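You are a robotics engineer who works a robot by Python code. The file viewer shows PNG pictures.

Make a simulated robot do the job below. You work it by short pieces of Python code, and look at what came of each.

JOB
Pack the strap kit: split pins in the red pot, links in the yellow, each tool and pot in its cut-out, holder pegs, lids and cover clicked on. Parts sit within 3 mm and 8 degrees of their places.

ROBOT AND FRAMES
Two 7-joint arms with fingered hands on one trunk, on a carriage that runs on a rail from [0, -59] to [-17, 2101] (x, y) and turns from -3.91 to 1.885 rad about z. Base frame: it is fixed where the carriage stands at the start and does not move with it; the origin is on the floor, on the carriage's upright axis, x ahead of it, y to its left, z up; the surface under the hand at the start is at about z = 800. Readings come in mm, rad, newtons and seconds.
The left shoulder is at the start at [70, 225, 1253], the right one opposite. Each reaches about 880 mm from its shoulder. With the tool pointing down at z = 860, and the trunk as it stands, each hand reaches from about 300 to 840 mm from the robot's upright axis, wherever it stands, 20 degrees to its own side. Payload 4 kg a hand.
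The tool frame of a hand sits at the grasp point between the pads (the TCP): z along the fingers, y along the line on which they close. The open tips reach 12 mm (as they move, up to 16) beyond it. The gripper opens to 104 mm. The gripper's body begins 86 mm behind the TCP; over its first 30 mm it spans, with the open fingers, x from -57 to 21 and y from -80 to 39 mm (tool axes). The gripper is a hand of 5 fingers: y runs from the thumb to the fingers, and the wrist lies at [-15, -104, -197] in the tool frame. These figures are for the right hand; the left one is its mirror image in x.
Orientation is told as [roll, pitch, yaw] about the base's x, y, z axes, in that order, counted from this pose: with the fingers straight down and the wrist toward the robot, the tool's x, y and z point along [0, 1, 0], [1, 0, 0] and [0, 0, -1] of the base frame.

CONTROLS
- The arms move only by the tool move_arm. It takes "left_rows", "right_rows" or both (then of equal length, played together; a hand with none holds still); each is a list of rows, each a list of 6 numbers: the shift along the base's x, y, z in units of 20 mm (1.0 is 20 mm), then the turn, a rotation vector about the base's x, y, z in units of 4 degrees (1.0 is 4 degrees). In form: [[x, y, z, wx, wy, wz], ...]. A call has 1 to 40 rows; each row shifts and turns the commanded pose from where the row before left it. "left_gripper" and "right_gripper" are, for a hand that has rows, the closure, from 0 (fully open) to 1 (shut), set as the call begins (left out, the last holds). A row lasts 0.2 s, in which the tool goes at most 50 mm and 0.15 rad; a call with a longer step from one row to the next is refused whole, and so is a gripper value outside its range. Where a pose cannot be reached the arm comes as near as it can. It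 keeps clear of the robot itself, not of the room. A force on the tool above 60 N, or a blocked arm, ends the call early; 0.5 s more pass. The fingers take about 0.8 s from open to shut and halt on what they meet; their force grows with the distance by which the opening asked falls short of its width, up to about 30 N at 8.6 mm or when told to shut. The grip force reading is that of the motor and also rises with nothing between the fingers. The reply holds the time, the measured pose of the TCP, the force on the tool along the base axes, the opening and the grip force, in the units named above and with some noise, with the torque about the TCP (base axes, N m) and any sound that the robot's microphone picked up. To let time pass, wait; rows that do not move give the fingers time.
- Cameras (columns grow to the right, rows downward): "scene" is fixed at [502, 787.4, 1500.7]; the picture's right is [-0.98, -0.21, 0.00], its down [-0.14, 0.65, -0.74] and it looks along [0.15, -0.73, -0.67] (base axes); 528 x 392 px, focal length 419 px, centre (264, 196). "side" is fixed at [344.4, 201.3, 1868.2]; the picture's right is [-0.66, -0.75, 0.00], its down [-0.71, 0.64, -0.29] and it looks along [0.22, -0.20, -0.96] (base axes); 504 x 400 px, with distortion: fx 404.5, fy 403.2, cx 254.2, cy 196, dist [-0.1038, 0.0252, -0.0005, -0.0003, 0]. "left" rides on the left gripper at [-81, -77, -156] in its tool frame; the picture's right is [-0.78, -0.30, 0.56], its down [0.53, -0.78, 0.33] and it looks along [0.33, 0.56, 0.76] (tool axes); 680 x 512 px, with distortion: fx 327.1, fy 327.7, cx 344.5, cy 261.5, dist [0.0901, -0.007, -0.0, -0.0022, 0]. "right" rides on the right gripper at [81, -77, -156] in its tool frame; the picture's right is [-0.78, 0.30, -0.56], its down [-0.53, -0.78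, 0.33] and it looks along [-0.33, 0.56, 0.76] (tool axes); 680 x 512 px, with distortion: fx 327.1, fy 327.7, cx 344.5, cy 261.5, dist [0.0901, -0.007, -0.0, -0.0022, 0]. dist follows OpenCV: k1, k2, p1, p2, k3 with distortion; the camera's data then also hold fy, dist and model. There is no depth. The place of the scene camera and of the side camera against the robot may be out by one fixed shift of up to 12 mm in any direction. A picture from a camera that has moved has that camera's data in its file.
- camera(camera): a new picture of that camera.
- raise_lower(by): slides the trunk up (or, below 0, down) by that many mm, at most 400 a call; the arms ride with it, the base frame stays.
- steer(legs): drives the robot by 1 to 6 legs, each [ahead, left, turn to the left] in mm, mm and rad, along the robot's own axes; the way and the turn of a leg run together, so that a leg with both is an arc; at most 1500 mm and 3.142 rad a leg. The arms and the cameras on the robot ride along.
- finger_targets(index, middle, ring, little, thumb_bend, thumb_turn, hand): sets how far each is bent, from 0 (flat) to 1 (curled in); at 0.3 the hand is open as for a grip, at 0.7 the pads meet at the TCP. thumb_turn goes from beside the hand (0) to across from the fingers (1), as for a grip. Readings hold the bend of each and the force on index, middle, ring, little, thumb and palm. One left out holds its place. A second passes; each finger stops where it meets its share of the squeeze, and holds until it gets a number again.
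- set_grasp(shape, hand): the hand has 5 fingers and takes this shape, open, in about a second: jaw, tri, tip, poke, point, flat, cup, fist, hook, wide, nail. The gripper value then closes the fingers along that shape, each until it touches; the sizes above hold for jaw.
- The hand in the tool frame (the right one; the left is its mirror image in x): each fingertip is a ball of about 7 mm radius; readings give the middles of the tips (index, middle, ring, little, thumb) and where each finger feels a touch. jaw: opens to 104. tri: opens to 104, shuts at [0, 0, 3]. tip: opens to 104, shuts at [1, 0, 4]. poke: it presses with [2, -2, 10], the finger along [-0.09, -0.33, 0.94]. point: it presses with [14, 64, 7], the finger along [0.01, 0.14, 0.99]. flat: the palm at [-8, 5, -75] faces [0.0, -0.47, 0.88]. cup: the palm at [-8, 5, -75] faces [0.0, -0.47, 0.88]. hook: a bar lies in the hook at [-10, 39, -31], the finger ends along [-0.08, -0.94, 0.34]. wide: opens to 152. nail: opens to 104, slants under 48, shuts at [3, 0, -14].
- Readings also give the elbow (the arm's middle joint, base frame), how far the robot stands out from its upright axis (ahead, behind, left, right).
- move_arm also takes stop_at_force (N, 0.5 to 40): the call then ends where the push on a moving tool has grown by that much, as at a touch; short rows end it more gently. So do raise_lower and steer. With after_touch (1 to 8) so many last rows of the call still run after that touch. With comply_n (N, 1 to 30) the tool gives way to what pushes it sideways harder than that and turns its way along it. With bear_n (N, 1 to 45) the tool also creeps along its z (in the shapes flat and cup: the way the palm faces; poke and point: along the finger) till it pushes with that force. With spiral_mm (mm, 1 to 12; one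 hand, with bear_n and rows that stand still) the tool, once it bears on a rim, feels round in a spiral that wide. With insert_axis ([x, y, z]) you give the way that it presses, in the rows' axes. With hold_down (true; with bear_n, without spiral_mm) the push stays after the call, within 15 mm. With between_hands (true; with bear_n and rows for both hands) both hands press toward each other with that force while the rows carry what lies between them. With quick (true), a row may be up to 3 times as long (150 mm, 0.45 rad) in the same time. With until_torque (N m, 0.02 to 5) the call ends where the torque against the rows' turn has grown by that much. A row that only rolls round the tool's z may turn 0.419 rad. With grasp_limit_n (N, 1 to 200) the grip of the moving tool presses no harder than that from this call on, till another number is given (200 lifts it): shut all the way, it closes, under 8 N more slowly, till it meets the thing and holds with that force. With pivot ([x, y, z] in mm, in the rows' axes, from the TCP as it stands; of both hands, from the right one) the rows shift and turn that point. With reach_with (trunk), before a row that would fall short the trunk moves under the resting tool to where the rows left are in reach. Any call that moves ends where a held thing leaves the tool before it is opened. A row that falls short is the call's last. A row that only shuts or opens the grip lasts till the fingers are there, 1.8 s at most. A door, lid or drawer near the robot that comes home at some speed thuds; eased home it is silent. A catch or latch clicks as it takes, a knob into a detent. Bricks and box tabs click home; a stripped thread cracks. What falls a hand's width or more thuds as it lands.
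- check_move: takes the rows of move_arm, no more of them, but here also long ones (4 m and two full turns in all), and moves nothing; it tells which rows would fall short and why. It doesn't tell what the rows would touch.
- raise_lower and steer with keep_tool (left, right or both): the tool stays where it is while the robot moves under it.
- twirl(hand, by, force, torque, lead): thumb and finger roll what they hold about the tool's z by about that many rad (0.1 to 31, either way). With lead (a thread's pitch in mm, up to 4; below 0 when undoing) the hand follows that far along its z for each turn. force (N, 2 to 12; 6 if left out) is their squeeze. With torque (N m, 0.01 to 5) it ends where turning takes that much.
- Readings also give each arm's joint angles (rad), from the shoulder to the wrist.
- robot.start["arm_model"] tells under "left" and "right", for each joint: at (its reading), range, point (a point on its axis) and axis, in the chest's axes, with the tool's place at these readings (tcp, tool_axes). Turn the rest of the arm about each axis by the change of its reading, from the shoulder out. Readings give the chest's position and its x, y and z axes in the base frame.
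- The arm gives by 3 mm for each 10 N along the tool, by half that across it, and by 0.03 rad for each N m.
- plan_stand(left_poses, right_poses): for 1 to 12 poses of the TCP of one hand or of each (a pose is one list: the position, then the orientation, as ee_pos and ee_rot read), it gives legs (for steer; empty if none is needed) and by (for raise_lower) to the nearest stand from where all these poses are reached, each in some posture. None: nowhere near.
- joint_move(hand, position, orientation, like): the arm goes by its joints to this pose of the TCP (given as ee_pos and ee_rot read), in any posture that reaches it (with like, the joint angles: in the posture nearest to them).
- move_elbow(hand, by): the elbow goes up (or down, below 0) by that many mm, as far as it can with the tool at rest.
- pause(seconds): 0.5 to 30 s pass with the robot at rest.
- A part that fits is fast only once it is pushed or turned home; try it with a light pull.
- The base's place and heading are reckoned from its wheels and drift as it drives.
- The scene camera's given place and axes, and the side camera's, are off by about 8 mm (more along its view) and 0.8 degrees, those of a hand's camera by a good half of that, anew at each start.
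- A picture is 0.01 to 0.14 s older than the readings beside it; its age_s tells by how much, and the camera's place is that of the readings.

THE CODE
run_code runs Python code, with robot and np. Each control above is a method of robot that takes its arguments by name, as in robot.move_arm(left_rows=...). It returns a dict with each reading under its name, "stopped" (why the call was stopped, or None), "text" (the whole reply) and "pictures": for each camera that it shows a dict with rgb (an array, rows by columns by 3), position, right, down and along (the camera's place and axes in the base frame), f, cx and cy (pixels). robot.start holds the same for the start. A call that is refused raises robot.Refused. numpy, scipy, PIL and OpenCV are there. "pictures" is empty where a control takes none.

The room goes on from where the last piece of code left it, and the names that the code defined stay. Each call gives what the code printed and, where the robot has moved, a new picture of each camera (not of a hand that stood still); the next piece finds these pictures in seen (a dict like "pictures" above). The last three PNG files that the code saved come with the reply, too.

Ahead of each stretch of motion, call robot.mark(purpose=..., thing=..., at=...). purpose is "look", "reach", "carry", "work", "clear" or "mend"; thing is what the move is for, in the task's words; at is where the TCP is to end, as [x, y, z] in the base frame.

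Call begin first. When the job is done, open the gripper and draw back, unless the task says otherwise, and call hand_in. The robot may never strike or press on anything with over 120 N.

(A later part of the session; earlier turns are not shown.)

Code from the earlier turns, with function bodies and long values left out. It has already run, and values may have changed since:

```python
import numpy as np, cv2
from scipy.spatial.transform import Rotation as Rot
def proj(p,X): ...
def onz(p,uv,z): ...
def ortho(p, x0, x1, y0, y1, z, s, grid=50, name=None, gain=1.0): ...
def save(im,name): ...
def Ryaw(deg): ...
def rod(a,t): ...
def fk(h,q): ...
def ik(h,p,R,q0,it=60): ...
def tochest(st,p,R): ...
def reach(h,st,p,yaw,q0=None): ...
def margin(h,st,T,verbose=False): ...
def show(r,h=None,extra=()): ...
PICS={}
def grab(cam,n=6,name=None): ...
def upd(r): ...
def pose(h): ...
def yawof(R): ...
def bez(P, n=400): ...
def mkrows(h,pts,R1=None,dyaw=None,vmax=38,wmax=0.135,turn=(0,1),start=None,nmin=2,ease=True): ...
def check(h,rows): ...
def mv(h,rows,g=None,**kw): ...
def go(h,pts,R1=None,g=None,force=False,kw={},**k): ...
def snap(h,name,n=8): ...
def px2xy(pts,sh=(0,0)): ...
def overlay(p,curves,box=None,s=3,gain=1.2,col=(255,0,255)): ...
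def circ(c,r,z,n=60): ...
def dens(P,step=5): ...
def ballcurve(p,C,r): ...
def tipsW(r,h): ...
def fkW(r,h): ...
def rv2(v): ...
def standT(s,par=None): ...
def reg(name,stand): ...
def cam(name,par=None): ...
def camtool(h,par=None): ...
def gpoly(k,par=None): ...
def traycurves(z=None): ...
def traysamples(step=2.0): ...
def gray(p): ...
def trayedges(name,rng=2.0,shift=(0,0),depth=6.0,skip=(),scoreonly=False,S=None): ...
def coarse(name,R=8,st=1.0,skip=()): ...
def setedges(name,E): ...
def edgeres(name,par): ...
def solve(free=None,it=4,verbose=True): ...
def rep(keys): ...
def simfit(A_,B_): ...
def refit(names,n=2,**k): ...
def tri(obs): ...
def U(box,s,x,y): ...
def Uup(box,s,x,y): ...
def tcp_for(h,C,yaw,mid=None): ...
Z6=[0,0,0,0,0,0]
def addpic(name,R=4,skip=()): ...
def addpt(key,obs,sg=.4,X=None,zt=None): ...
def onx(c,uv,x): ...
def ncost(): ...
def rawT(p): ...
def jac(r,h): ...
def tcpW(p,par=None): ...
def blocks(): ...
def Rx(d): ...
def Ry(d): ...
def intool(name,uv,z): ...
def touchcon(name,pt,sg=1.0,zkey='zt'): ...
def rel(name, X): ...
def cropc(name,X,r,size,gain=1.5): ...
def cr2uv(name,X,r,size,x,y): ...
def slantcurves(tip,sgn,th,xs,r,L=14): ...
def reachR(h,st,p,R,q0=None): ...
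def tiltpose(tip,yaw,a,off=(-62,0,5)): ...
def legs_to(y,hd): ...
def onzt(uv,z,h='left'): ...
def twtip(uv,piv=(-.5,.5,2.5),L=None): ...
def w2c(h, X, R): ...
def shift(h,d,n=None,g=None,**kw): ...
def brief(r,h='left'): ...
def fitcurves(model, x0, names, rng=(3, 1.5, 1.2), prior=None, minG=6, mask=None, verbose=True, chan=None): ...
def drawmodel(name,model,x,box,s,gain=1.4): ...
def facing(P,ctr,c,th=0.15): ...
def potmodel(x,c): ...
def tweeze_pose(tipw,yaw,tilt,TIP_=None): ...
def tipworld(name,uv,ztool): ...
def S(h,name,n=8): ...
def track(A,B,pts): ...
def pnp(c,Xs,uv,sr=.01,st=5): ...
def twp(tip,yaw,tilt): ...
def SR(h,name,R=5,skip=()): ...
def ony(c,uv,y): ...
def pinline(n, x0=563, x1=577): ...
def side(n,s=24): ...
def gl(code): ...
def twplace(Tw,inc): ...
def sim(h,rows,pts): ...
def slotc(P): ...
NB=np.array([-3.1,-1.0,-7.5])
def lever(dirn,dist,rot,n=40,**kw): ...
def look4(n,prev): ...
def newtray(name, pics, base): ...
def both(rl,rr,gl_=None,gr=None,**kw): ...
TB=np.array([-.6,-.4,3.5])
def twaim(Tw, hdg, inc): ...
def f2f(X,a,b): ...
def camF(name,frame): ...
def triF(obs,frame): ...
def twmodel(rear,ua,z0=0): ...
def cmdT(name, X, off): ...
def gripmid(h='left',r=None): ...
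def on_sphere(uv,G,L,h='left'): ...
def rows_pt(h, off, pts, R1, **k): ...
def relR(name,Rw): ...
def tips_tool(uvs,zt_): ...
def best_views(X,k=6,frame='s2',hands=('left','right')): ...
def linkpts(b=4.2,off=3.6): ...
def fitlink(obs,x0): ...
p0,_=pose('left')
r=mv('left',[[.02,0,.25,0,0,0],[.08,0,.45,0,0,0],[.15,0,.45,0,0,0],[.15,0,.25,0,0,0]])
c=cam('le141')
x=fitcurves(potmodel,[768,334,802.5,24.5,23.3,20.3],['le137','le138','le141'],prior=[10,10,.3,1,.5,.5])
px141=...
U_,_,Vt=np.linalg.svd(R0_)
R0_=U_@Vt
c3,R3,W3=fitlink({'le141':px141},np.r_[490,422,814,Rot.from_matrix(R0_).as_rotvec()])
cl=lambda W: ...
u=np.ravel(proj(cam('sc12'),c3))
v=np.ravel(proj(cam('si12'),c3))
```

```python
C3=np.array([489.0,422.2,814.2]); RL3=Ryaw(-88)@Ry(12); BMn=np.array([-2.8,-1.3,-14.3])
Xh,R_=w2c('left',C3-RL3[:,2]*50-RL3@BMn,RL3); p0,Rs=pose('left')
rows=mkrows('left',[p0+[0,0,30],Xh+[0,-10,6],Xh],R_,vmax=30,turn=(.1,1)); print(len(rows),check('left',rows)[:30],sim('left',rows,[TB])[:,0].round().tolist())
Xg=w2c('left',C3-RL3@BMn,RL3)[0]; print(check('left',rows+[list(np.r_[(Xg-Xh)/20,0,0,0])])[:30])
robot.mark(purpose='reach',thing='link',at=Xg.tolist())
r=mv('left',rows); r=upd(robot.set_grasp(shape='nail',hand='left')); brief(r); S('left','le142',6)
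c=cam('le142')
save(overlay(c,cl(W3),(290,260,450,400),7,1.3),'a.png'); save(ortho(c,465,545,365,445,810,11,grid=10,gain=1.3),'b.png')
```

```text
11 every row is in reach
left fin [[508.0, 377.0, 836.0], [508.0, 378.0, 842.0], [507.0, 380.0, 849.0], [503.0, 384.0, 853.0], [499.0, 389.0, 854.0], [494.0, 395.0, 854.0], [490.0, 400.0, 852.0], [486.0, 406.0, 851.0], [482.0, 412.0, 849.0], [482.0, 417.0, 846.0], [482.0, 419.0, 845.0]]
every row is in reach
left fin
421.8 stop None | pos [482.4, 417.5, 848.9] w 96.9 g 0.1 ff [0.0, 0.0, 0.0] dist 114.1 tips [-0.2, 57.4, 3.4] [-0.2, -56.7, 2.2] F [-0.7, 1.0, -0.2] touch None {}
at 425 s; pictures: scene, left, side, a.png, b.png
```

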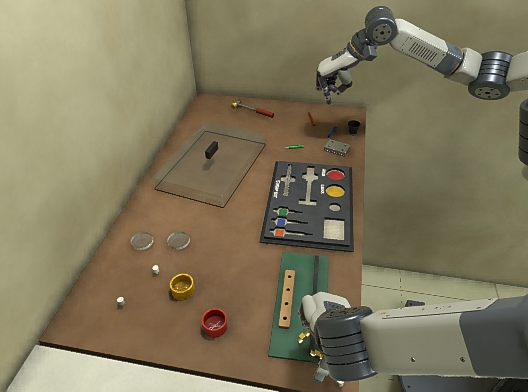

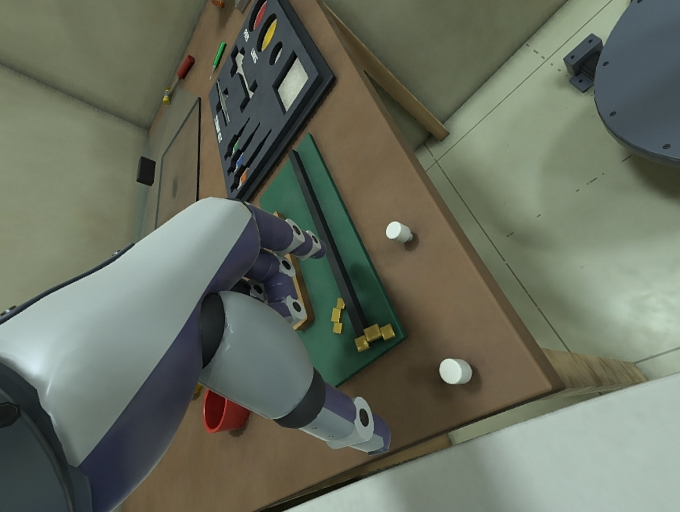

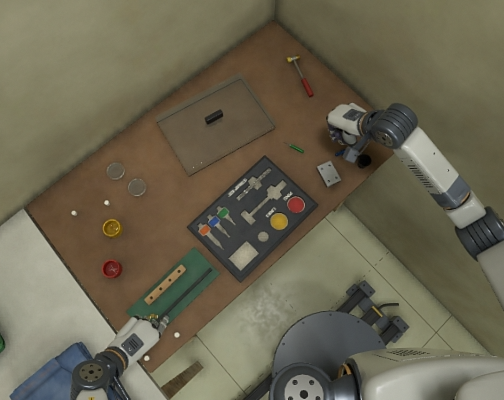

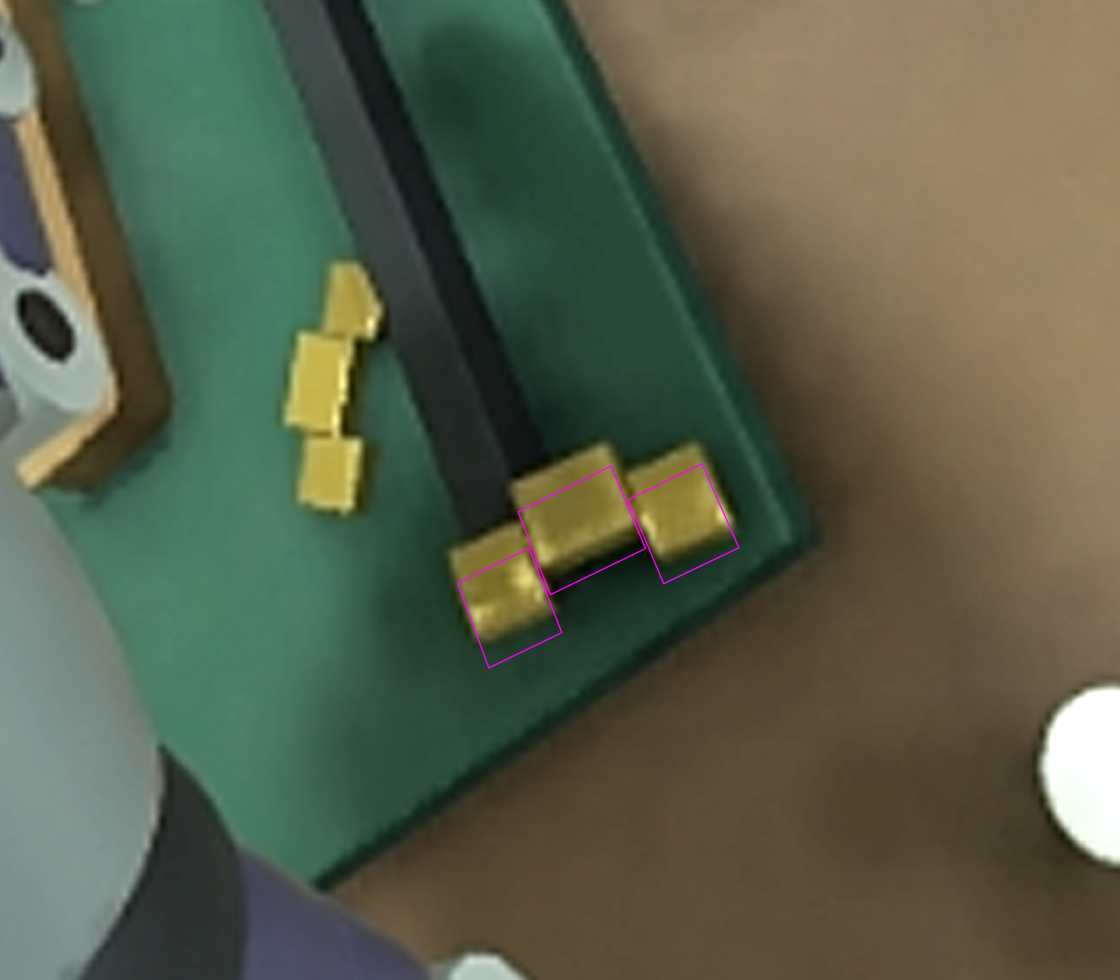

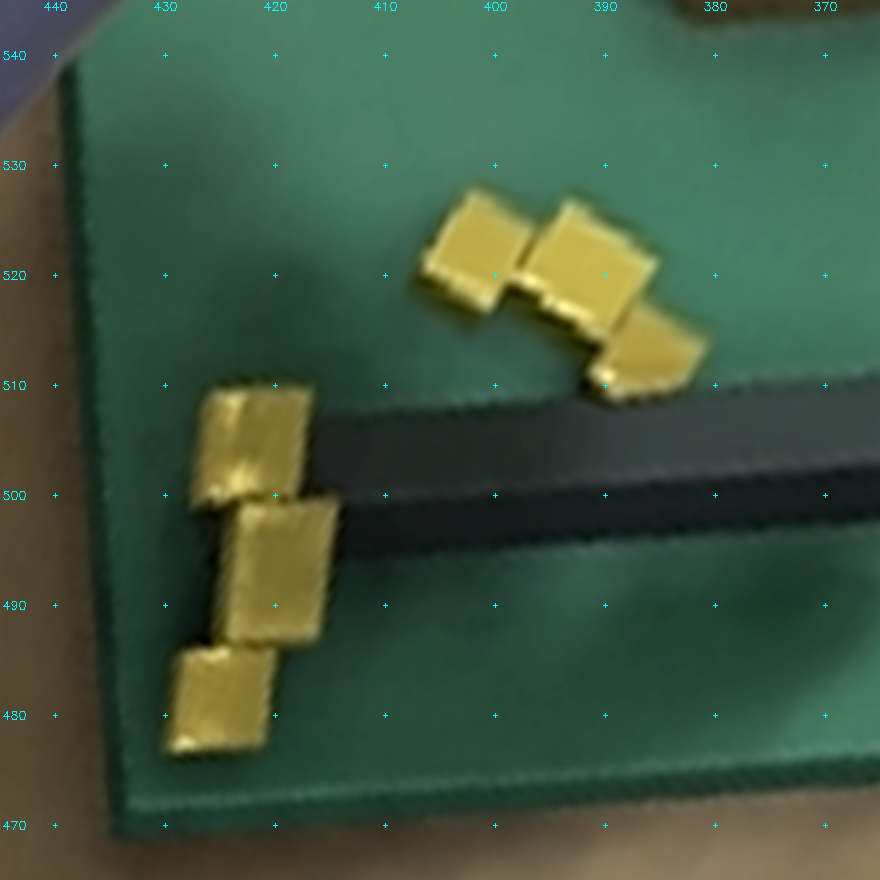

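```python
px142=np.array([(450,553),(478,630),(548,597),(521,523),(511,484),(540,562),(636,517),(607,441),(627,474),(660,553),(733,520),(697,443)],float)/7+[290,260]
c3,R3,W3=fitlink({'le142':px142,'le141':px141},np.r_[c3,Rot.from_matrix(R3).as_rotvec()]); print(R3.round(2)); print(W3.round(1))
mid3=W3[4:8].mean(0)-R3[:,2]*1.7; print(mid3)
c=cam('le142')
# fence foot and mat edge
print(onz(c,[(290+545/7,260+450/7),(290+360/7,260+5/7)],806.5).round(1), onz(c,[(290+800/7,260+535/7)],806.5).round(1))
# flat link
pxL2=np.array([(333,262),(322,331),(375,337),(298,333),(285,425),(342,431),(352,338),(306,435),(298,505),(352,512),(363,440)],float)/7+[290,260]
print(onz(c,pxL2,810.2).round(1))
```

```text
[ 4.8950e+02  4.2590e+02  8.1479e+02  6.7000e-01 -1.0000e-02 -3.0400e+00
 -4.6000e-01 -7.9000e-01  4.6000e-01  7.9000e-01] 0.33426235715638686
[[-0.91  0.02 -0.42]
 [-0.03 -1.    0.  ]
 [-0.42  0.01  0.91]]
[[501.4 422.1 820.3]
 [501.2 430.5 820.2]
 [494.2 430.3 817. ]
 [494.4 421.9 817.1]
 [494.2 418.2 817. ]
 [494.  426.6 816.9]
 [485.  426.4 812.7]
 [485.2 418.  812.8]
 [484.8 421.6 812.6]
 [484.6 429.9 812.5]
 [477.6 429.7 809.2]
 [477.8 421.3 809.4]]
[490.3081475  422.30023175 813.29651624]
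[[496.7 411.6 806.5]
 [501.5 352.7 806.5]] [472.7 432.2 806.5]
[[513.3 380.8 810.2]
 [517.6 387.  810.2]
 [510.6 391.6 810.2]
 [521.1 385.3 810.2]
 [526.5 393.7 810.2]
 [518.8 398.5 810.2]
 [513.7 390.  810.2]
 [523.9 396.3 810.2]
 [527.7 402.7 810.2]
 [520.5 407.  810.2]
 [516.3 400.8 810.2]]
at 425 s; pictures: none, as the robot has not moved
```

```python
C3=np.array([488.6,421.3,814.0])
p0,Rs=pose('left'); p1=cmdT('le142',C3+[-1,0,6],BMn)
w=np.array([.06,.12,.24,.28,.2,.1]); rows=[list(np.r_[(p1-p0)*x/20,0,0,0]) for x in w]
r=mv('left',rows+[Z6],1-15/104); brief(r); S('left','le143',6)
t,R=tcpW(PICS['le143']); f=np.array(r['left_fingertips']); print((t+f[[0,4]]@R.T).round(1)); c=cam('le143')
save(overlay(c,cl(W3+[-.46,-.79,0]),(280,250,400,380),8,1.6),'a.png')
```

```text
429.2 stop None | pos [491.0, 420.5, 804.3] w 18.0 g 4.1 ff [0.1, 0.0, 0.1] dist 32.7 tips [-2.8, 14.8, -13.7] [-1.9, -17.9, -14.7] F [0.1, 0.3, -0.5] touch None {}
[[488.5 406.6 819. ]
 [488.  439.3 820.2]]
at 429 s; pictures: scene, left, side, a.png
```

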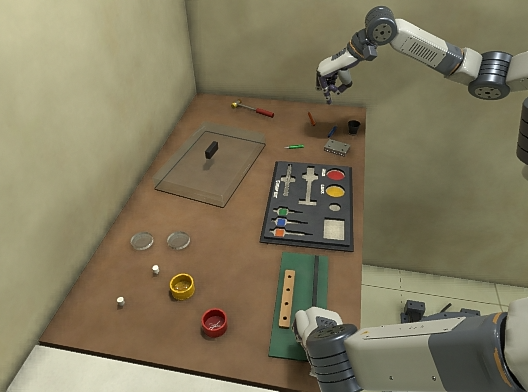

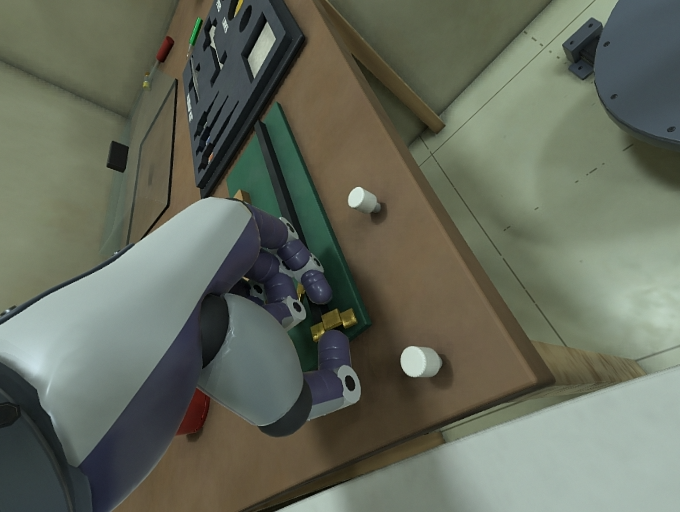

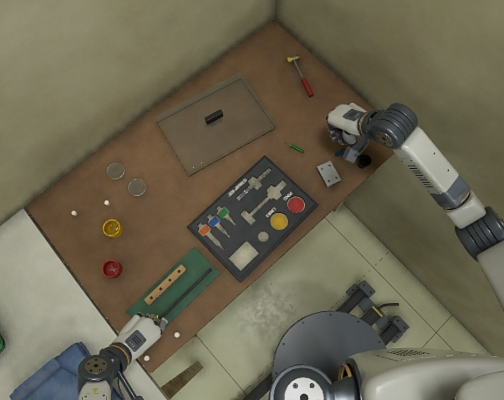

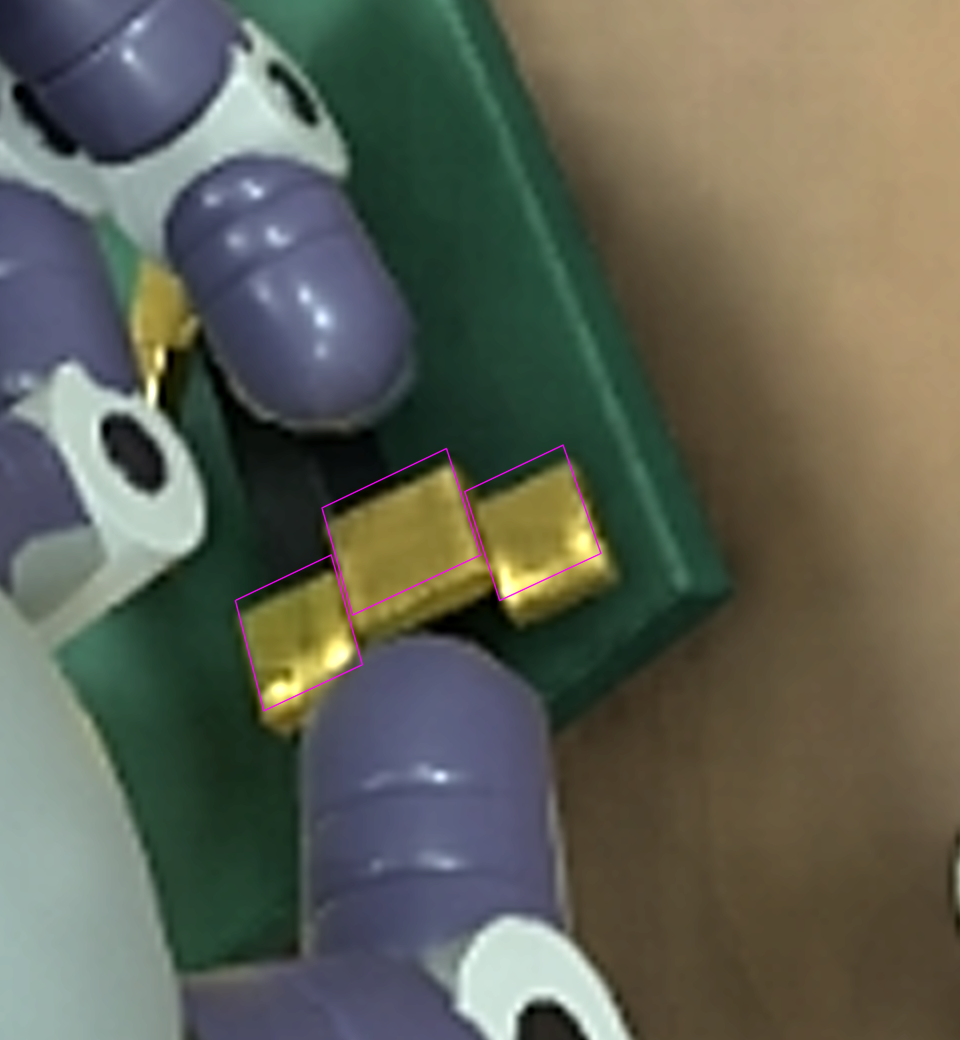

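```python
r=mv('left',[[0,0,-.15,0,0,0],Z6,Z6],bear_n=2.5); brief(r)
r=mv('left',[Z6]*4,1.0,grasp_limit_n=6,bear_n=2.5); brief(r); S('left','le144',4)
save(overlay(cam('le144'),[],(280,250,400,380),7,1.6),'a.png')
```

```text
430.0 stop None | pos [490.6, 419.3, 800.0] w 14.3 g 0.1 ff [1.3, 0.1, 0.0] dist 29.7 tips [-2.8, 14.8, -13.7] [-1.8, -14.8, -15.3] F [0.2, -0.2, 0.43] touch [[-7.1, 10.7, -7.1], None, None, None, None] {}
432.2 stop None | pos [491.9, 417.7, 799.2] w 5.6 g 6.1 ff [6.1, 0.0, 4.4] dist 18.6 tips [-3.8, 7.6, -14.6] [-2.8, -10.9, -16.6] F [-0.74, 0.32, 2.54] touch [[-5.4, 6.6, -12.0], None, None, None, [-3.4, -8.3, -15.7]] {}
at 432 s; pictures: scene, left, side, a.png
```

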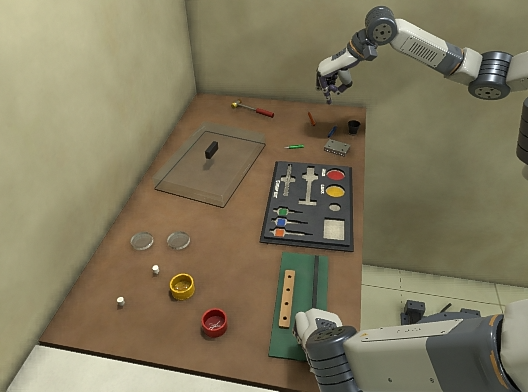

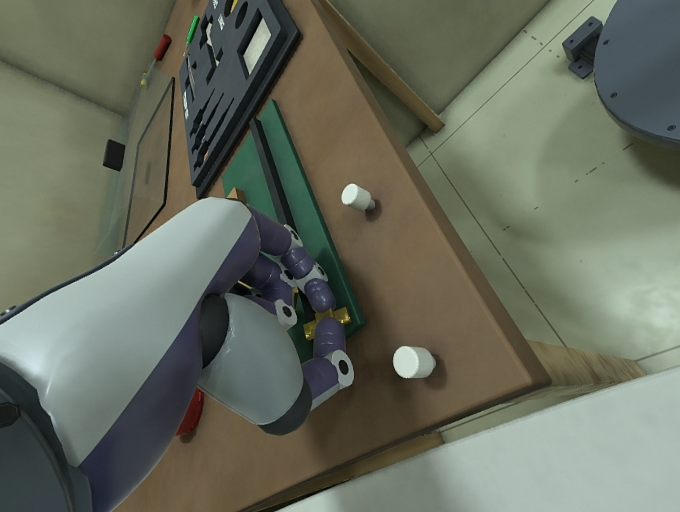

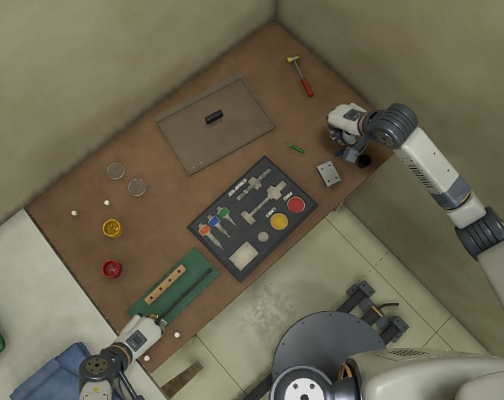

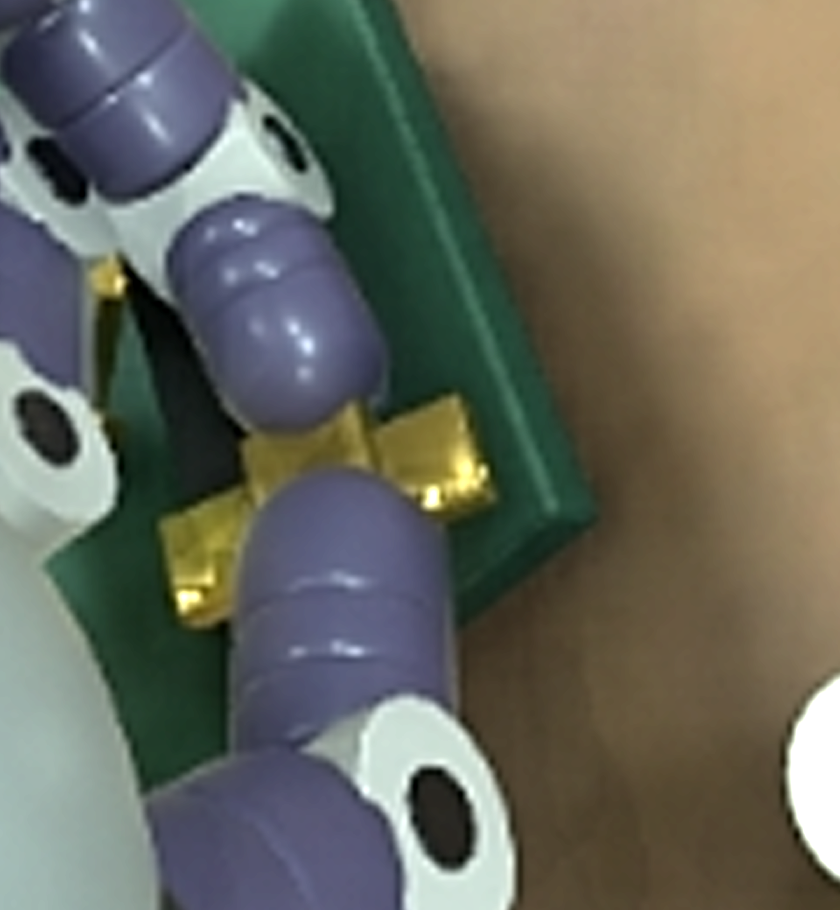

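```python
YEL=fitcurves(potmodel,[769,334,802.5,24.5,23.3,20.3],['sc12','si12'],prior=[10,10,.001,.001,.001,.001]); Y0=fitcurves(potmodel,[767,337,802.5,24.5,23.3,20.3],['sc10','si10'],prior=[10,10,.001,.001,.001,.001])
YP=np.array([768.6,338.6])+(YEL[:2]-Y0[:2]); print(YP)
LK=np.array([-2.0,-1.0,-14.0]); RY=Ryaw(-72); X,R_=w2c('left',np.r_[YP,842.]-RY@LK,RY); p0,Rs=pose('left')
pre=[[-.02,0,.3,0,0,0],[-.02,0,.5,0,0,0]]; p1=p0+np.array(pre)[:,:3].sum(0)*20
rows=pre+mkrows('left',[p1+[0,0,50],p1+[110,-50,42],X+[-20,0,36],X],R_,vmax=34,start=(p1,Rs)); print(len(rows),check('left',rows)[:30],sim('left',rows,[LK])[:,0].round().tolist())
robot.mark(purpose='carry',thing='link',at=X.tolist())
r=mv('left',rows); brief(r); S('left','le145',4)
t,R=tcpW(PICS['le145']); c=cam('le145'); W=t+R@LK; print(W)
x=fitcurves(potmodel,np.r_[YP,802.5,24.5,23.3,20.3],['le145'],prior=[10,10,.001,.001,.001,.001],mask=lambda n,u:u[0]>345)
save(overlay(c,[circ(x[:2],20.3,827),[[W[0],W[1],827]]],(250,230,420,400),6,1.5),'a.png')
```

```text
fit [768.13, 334.8, 802.5, 24.5, 23.3, 20.3] n 265 med 0.51
fit [767.97, 337.94, 802.5, 24.5, 23.3, 20.3] n 268 med 0.35
[768.75997648 335.46401698]
14 every row is in reach
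left fin [[487.0, 419.0, 818.0], [486.0, 419.0, 828.0], [486.0, 419.0, 843.0], [497.0, 414.0, 868.0], [525.0, 401.0, 875.0], [555.0, 388.0, 874.0], [585.0, 376.0, 873.0], [616.0, 365.0, 872.0], [647.0, 356.0, 872.0], [679.0, 349.0, 873.0], [711.0, 341.0, 873.0], [742.0, 335.0, 866.0], [760.0, 333.0, 848.0], [766.0, 333.0, 839.0]]
435.4 stop None | pos [767.4, 335.5, 825.6] w 4.7 g 3.3 ff [1.8, 0.0, 3.0] dist 19.4 tips [-3.7, 7.8, -14.0] [-1.7, -11.4, -16.3] F [-0.4, 0.4, -0.7] touch [[-3.7, 3.2, -13.8], None, None, None, [-2.3, -7.7, -15.6]] {}
[767.92301411 338.74710737 842.84062333]
fit [770.7, 335.89, 802.5, 24.5, 23.3, 20.3] n 54 med 0.27
at 435 s; pictures: scene, left, side, a.png
```

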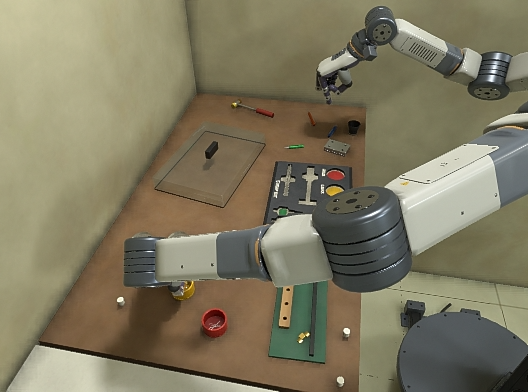

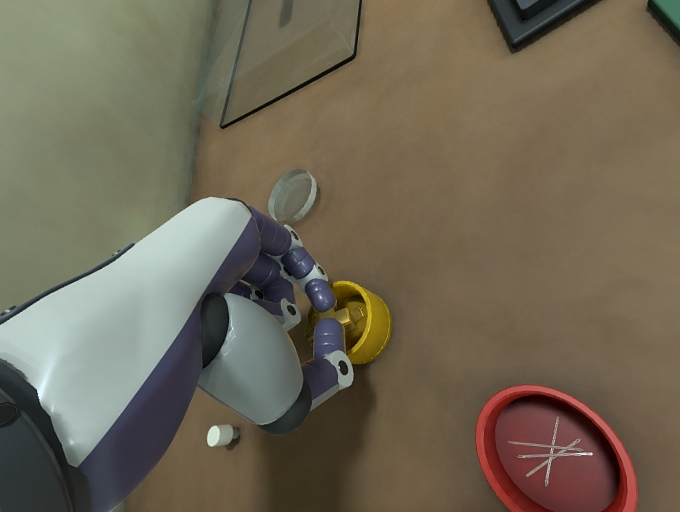

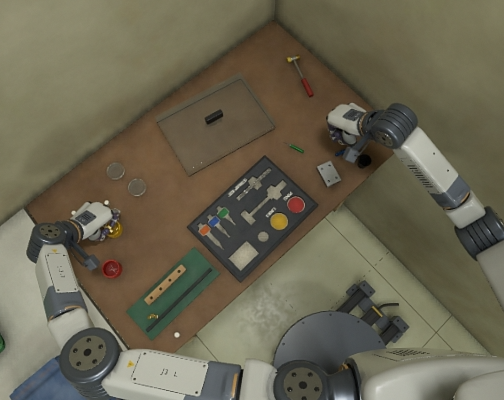

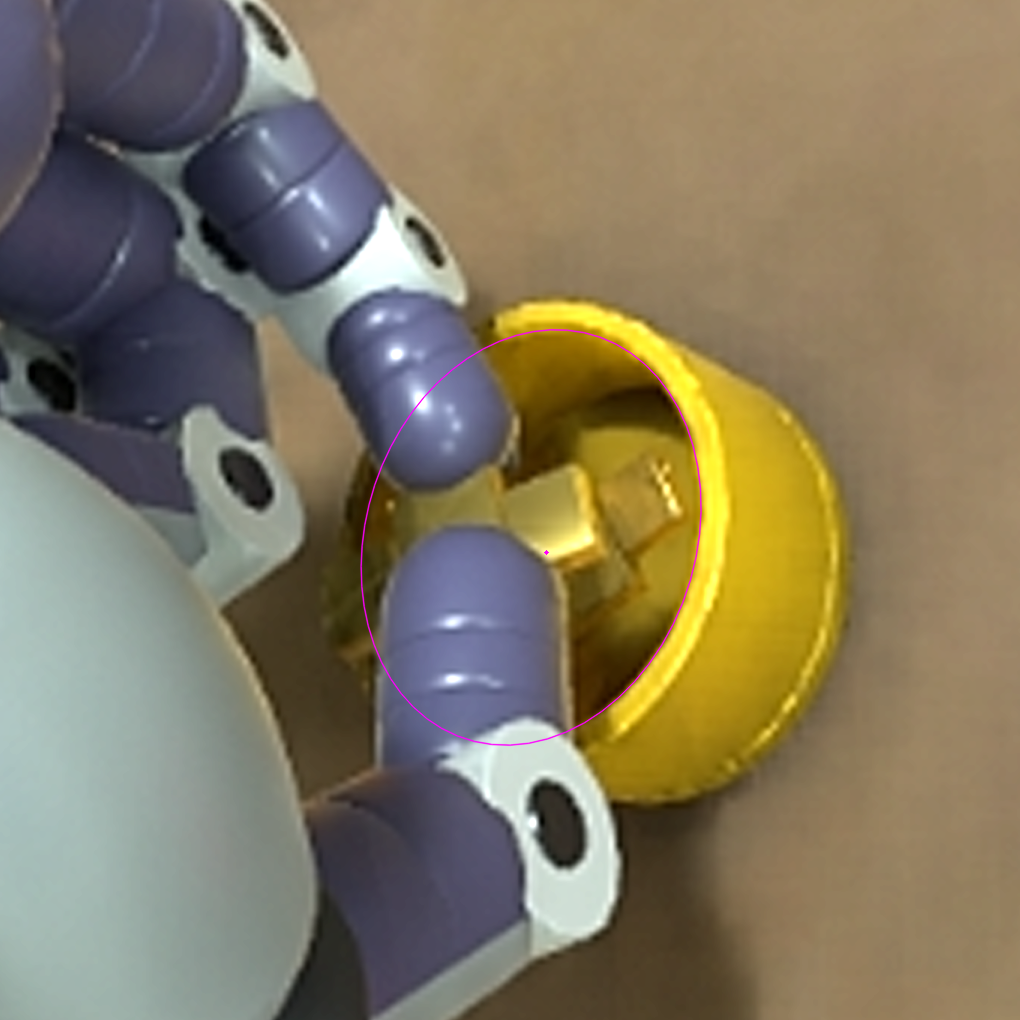

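```python
r=shift('left',[2.6,-2.8,-5.5],n=2,stop_at_force=2); brief(r)
robot.mark(purpose='clear',thing='link',at=(pose('left')[0]+[0,0,25]).tolist())
r=mv('left',[Z6],1-19/104); brief(r); S('left','le146',4)
save(overlay(cam('le146'),[],(250,230,420,400),5,1.5),'a.png')
grab('scene',10,'sc13'); reg('sc13','s2'); grab('side',10,'si13'); reg('si13','s2')
save(np.hstack([ortho(cam('sc12'),470,600,340,460,810,6,grid=10,gain=1.3),ortho(cam('sc13'),470,600,340,460,810,6,grid=10,gain=1.3)]),'b.png')
```

```text
436.2 stop None | pos [769.5, 331.3, 818.5] w 4.7 g 3.4 ff [1.8, 0.0, 3.0] dist 19.4 tips [-3.7, 7.8, -14.0] [-1.7, -11.4, -16.3] F [-0.4, -0.9, 0.0] touch [[-2.6, 2.7, -14.0], None, None, None, [-1.7, -7.5, -15.3]] {}
437.6 stop None | pos [769.2, 330.8, 819.4] w 19.6 g 0.1 ff [0.3, 0.1, 0.3] dist 35.1 tips [-2.4, 17.1, -14.8] [-2.3, -18.0, -15.5] F [-0.23, 0.03, 0.37] touch [[-4.8, 21.1, -7.2], None, None, None, None] {}
at 438 s; pictures: scene, left, side, a.png, b.png
```

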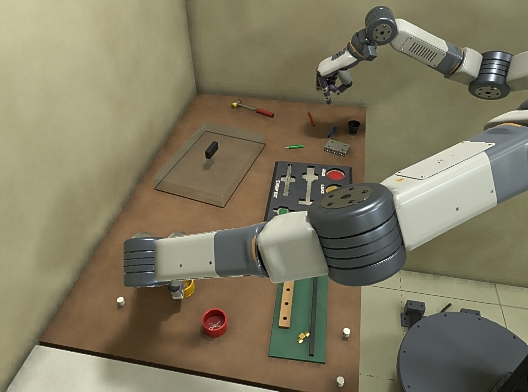

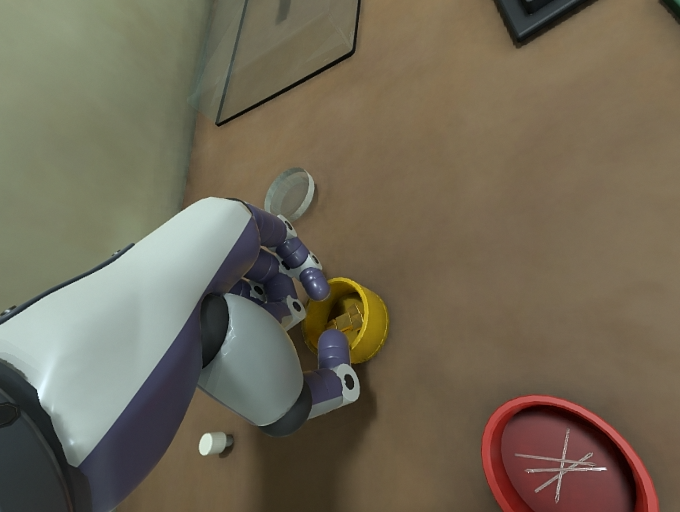

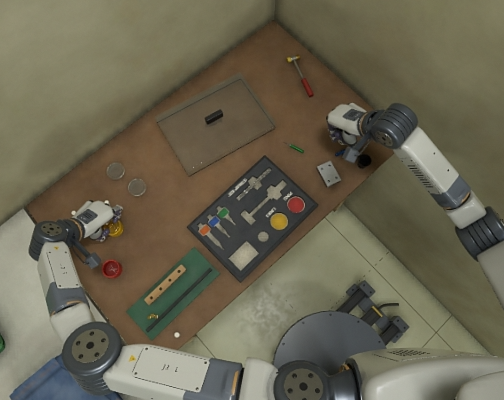

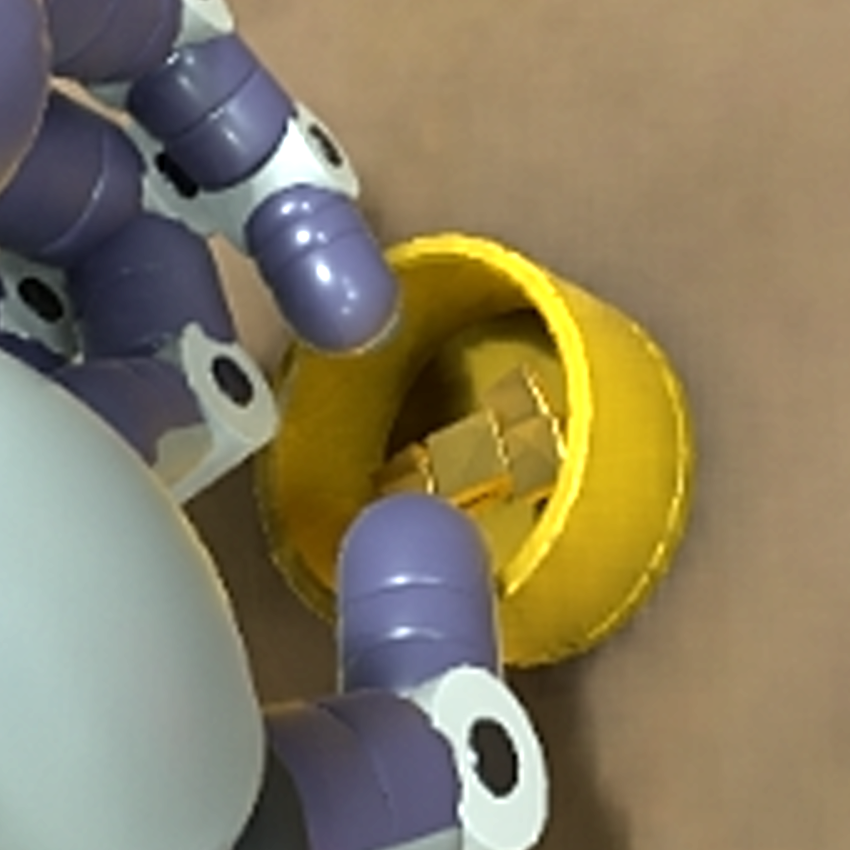

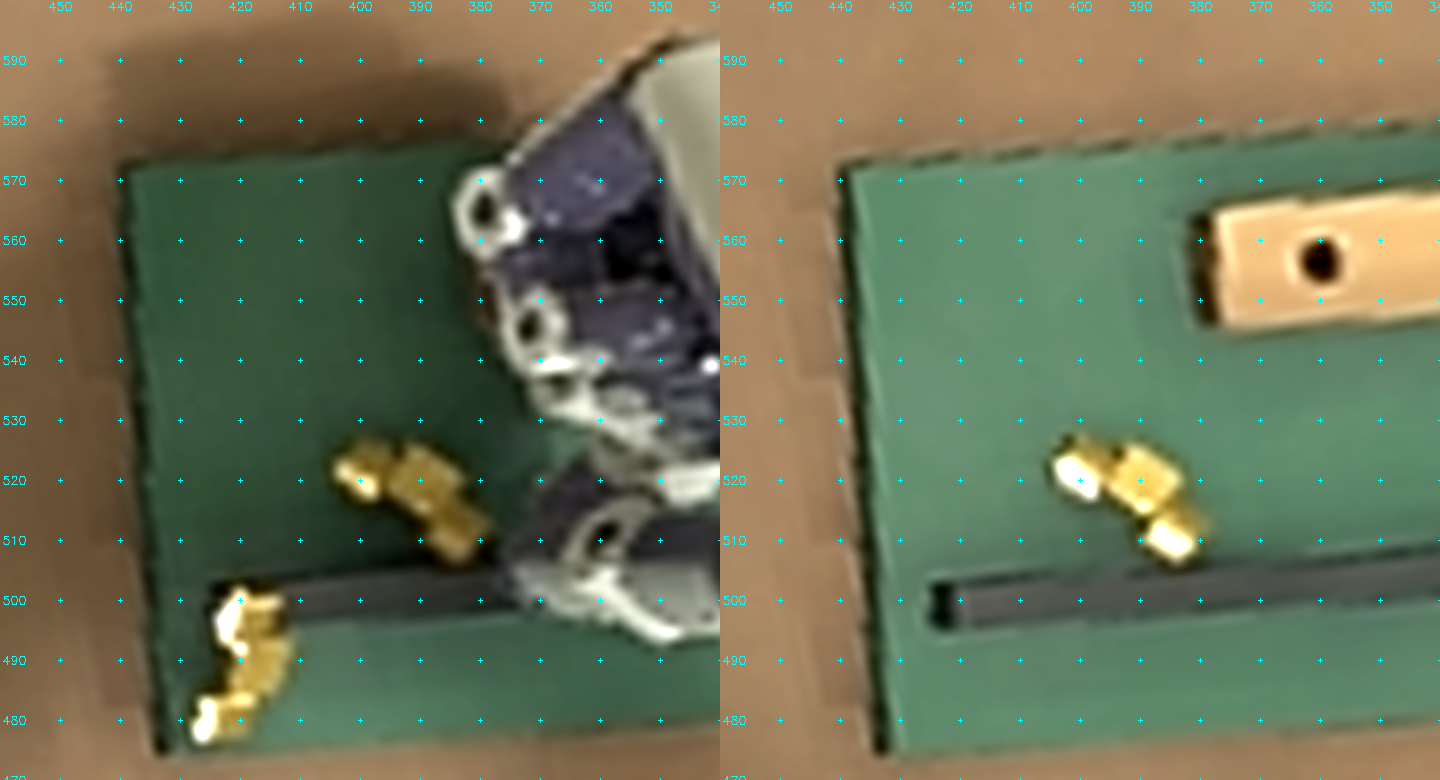

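```python
C2=np.array([520.8,395.8,806.5]); RL2=Ryaw(-85)
X,R_=w2c('left',C2+[0,0,8]-RL2@NB,RL2); p0,Rs=pose('left')
rows=mkrows('left',[p0+[0,0,45],p0+[-110,20,45],X+[10,0,65],X],R_,vmax=36); print(len(rows),check('left',rows)[:30],sim('left',rows,[NB])[:,0].round().tolist())
robot.mark(purpose='mend',thing='link',at=(X-[0,0,8]).tolist())
pre=rows[:2]
r=mv('left',rows,1-27/104); brief(r); S('left','le147',6)
t,R=tcpW(PICS['le147']); f=np.array(r['left_fingertips']); B_=(t+f[[0,4]]@R.T); print(B_.round(1)); c=cam('le147')
save(ortho(c,495,545,365,425,810.2,16,grid=10,gain=1.6),'a.png')
```

```text
11 every row is in reach
left fin [[766.0, 331.0, 842.0], [750.0, 334.0, 866.0], [717.0, 340.0, 872.0], [683.0, 347.0, 872.0], [649.0, 355.0, 873.0], [616.0, 365.0, 874.0], [583.0, 375.0, 875.0], [551.0, 386.0, 872.0], [525.0, 393.0, 852.0], [519.0, 394.0, 825.0], [517.0, 394.0, 813.0]]
440.3 stop None | pos [519.8, 392.5, 803.6] w 27.1 g 0.0 ff [0.1, 0.0, 0.0] dist 42.1 tips [-3.9, 21.2, -13.6] [-2.5, -20.9, -15.1] F [0.7, -0.3, -0.1] touch None {}
[[521.3 373.  818.9]
 [518.9 415.  820.4]]
at 440 s; pictures: scene, left, side, a.png
```

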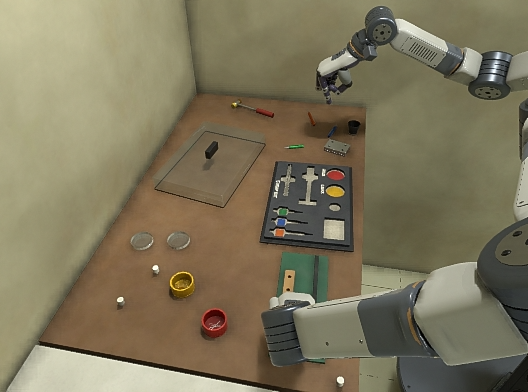

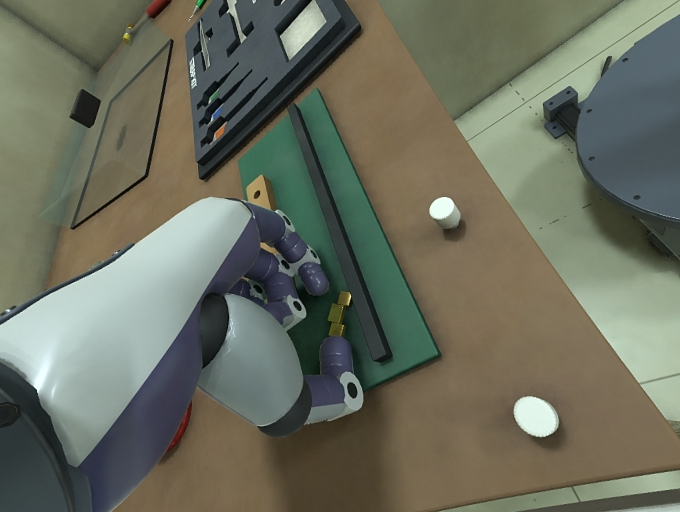

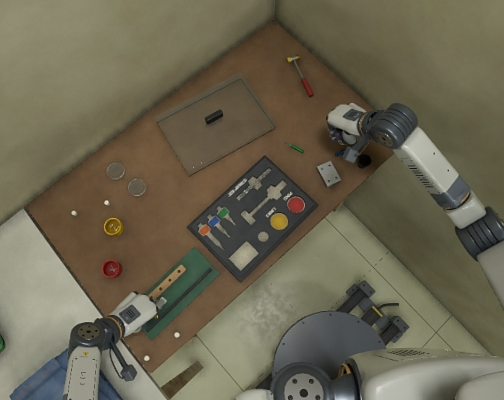

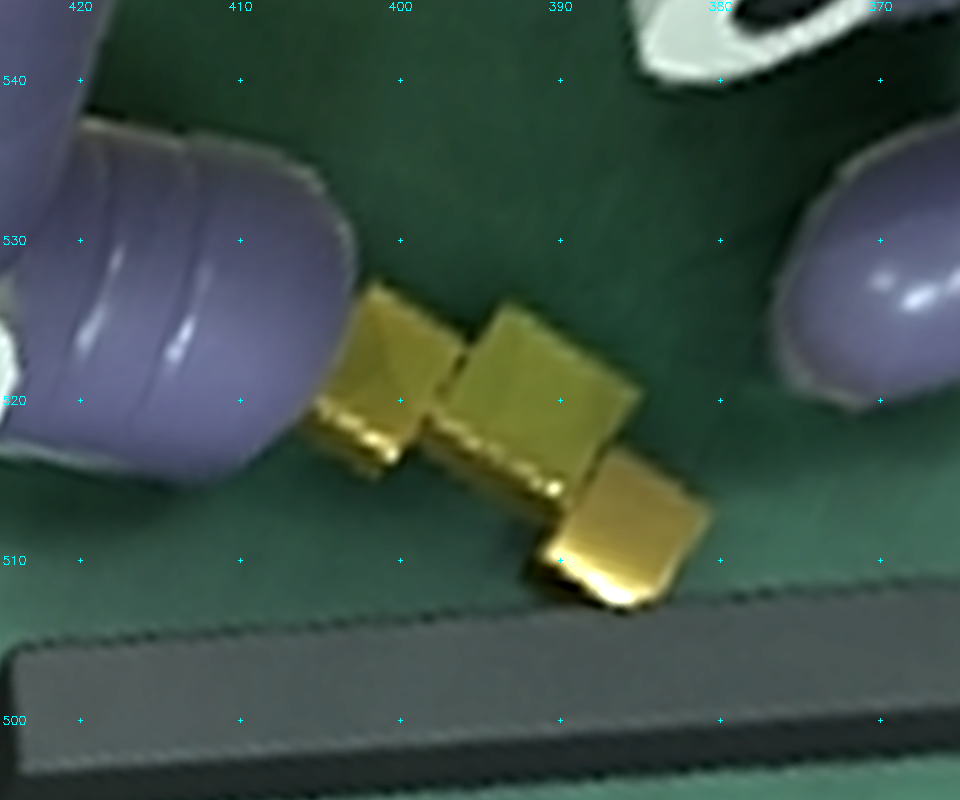

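```python
r=mv('left',[[0,.065,-.17,0,0,0],Z6,Z6],bear_n=3); brief(r)
r=mv('left',[Z6]*4,1.0,grasp_limit_n=6,bear_n=3); brief(r); S('left','le148',4)
save(overlay(cam('le148'),[],(280,250,400,380),7,1.6),'a.png')
```

```text
441.1 stop None | pos [520.1, 396.5, 798.5] w 26.9 g 0.2 ff [1.2, 0.0, 0.1] dist 42.1 tips [-3.9, 21.2, -13.6] [-2.5, -20.9, -15.1] F [0.05, -0.35, 0.53] touch [[-5.6, 16.3, -7.1], None, None, None, None] {}
443.2 stop None | pos [519.2, 396.8, 799.3] w 16.4 g 6.0 ff [6.2, 0.1, 6.5] dist 32.7 tips [-3.0, 14.8, -13.8] [-2.8, -17.9, -14.9] F [0.47, 1.02, 3.17] touch [[-5.3, 10.4, -8.5], None, None, None, [-1.1, -10.5, -8.4]] {}
at 443 s; pictures: scene, left, side, a.png
```

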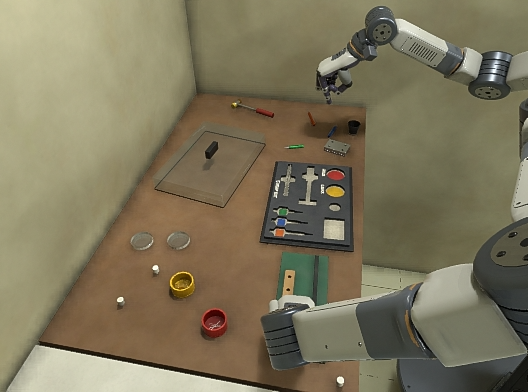

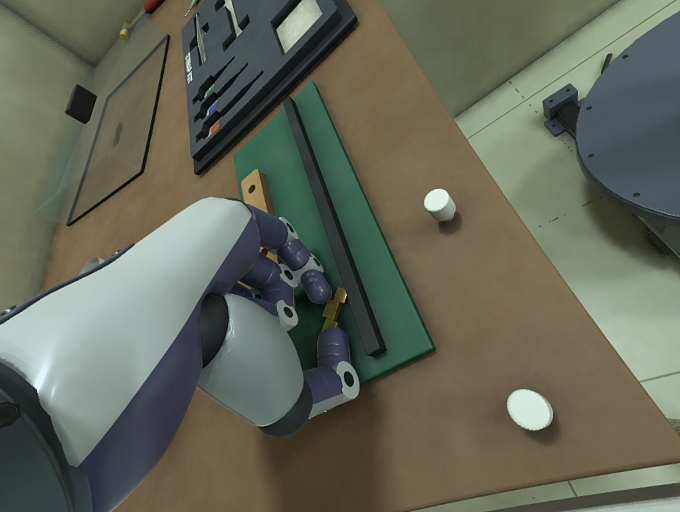

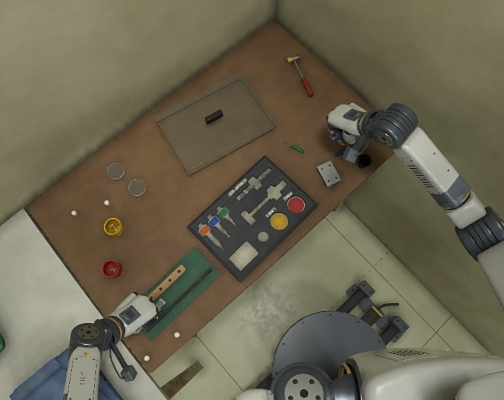

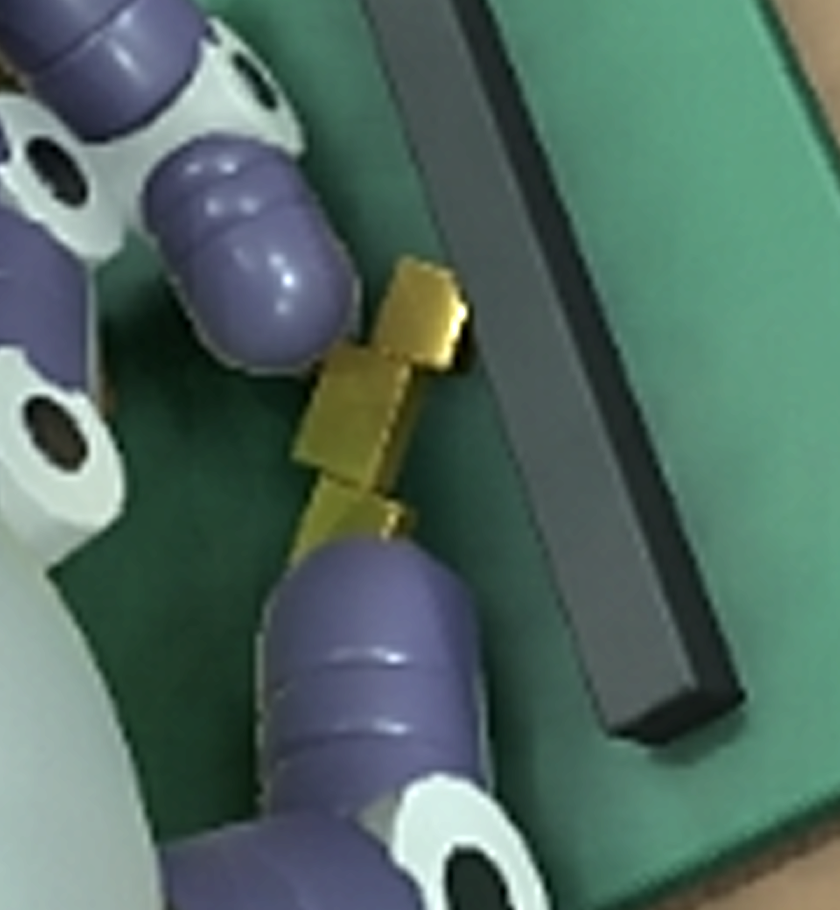

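```python
p0,_=pose('left'); robot.mark(purpose='carry',thing='link',at=(p0+[8,3,24]).tolist())
r=mv('left',[[.05,0,.15,0,0,0],[.15,.05,.25,0,0,0],[.12,.05,.4,0,0,0],[.08,.05,.4,0,0,0]]); brief(r); S('left','le149',4)
save(overlay(cam('le149'),[],(280,250,400,380),7,1.6),'a.png')
grab('scene',8,'sc14'); reg('sc14','s2'); grab('side',8,'si14'); reg('si14','s2')
YEL=fitcurves(potmodel,[766,329,802.5,24.5,23.3,20.3],['sc14','si14'],prior=[10,10,.001,.001,.001,.001])
```

```text
444.3 stop stopped in row 4 (left hand): the held thing left the tool; the commanded pose is now the measured one | pos [523.3, 396.1, 804.8] w 3.2 g 0.1 ff [0.0, 0.0, 0.0] dist 17.7 tips [-4.3, 7.0, -12.4] [-2.9, -10.5, -15.0] F [-1.2, -0.2, 0.5] touch None {}
fit [770.53, 329.94, 802.5, 24.5, 23.3, 20.3] n 267 med 0.43
at 444 s; pictures: scene, left, side, a.png
```

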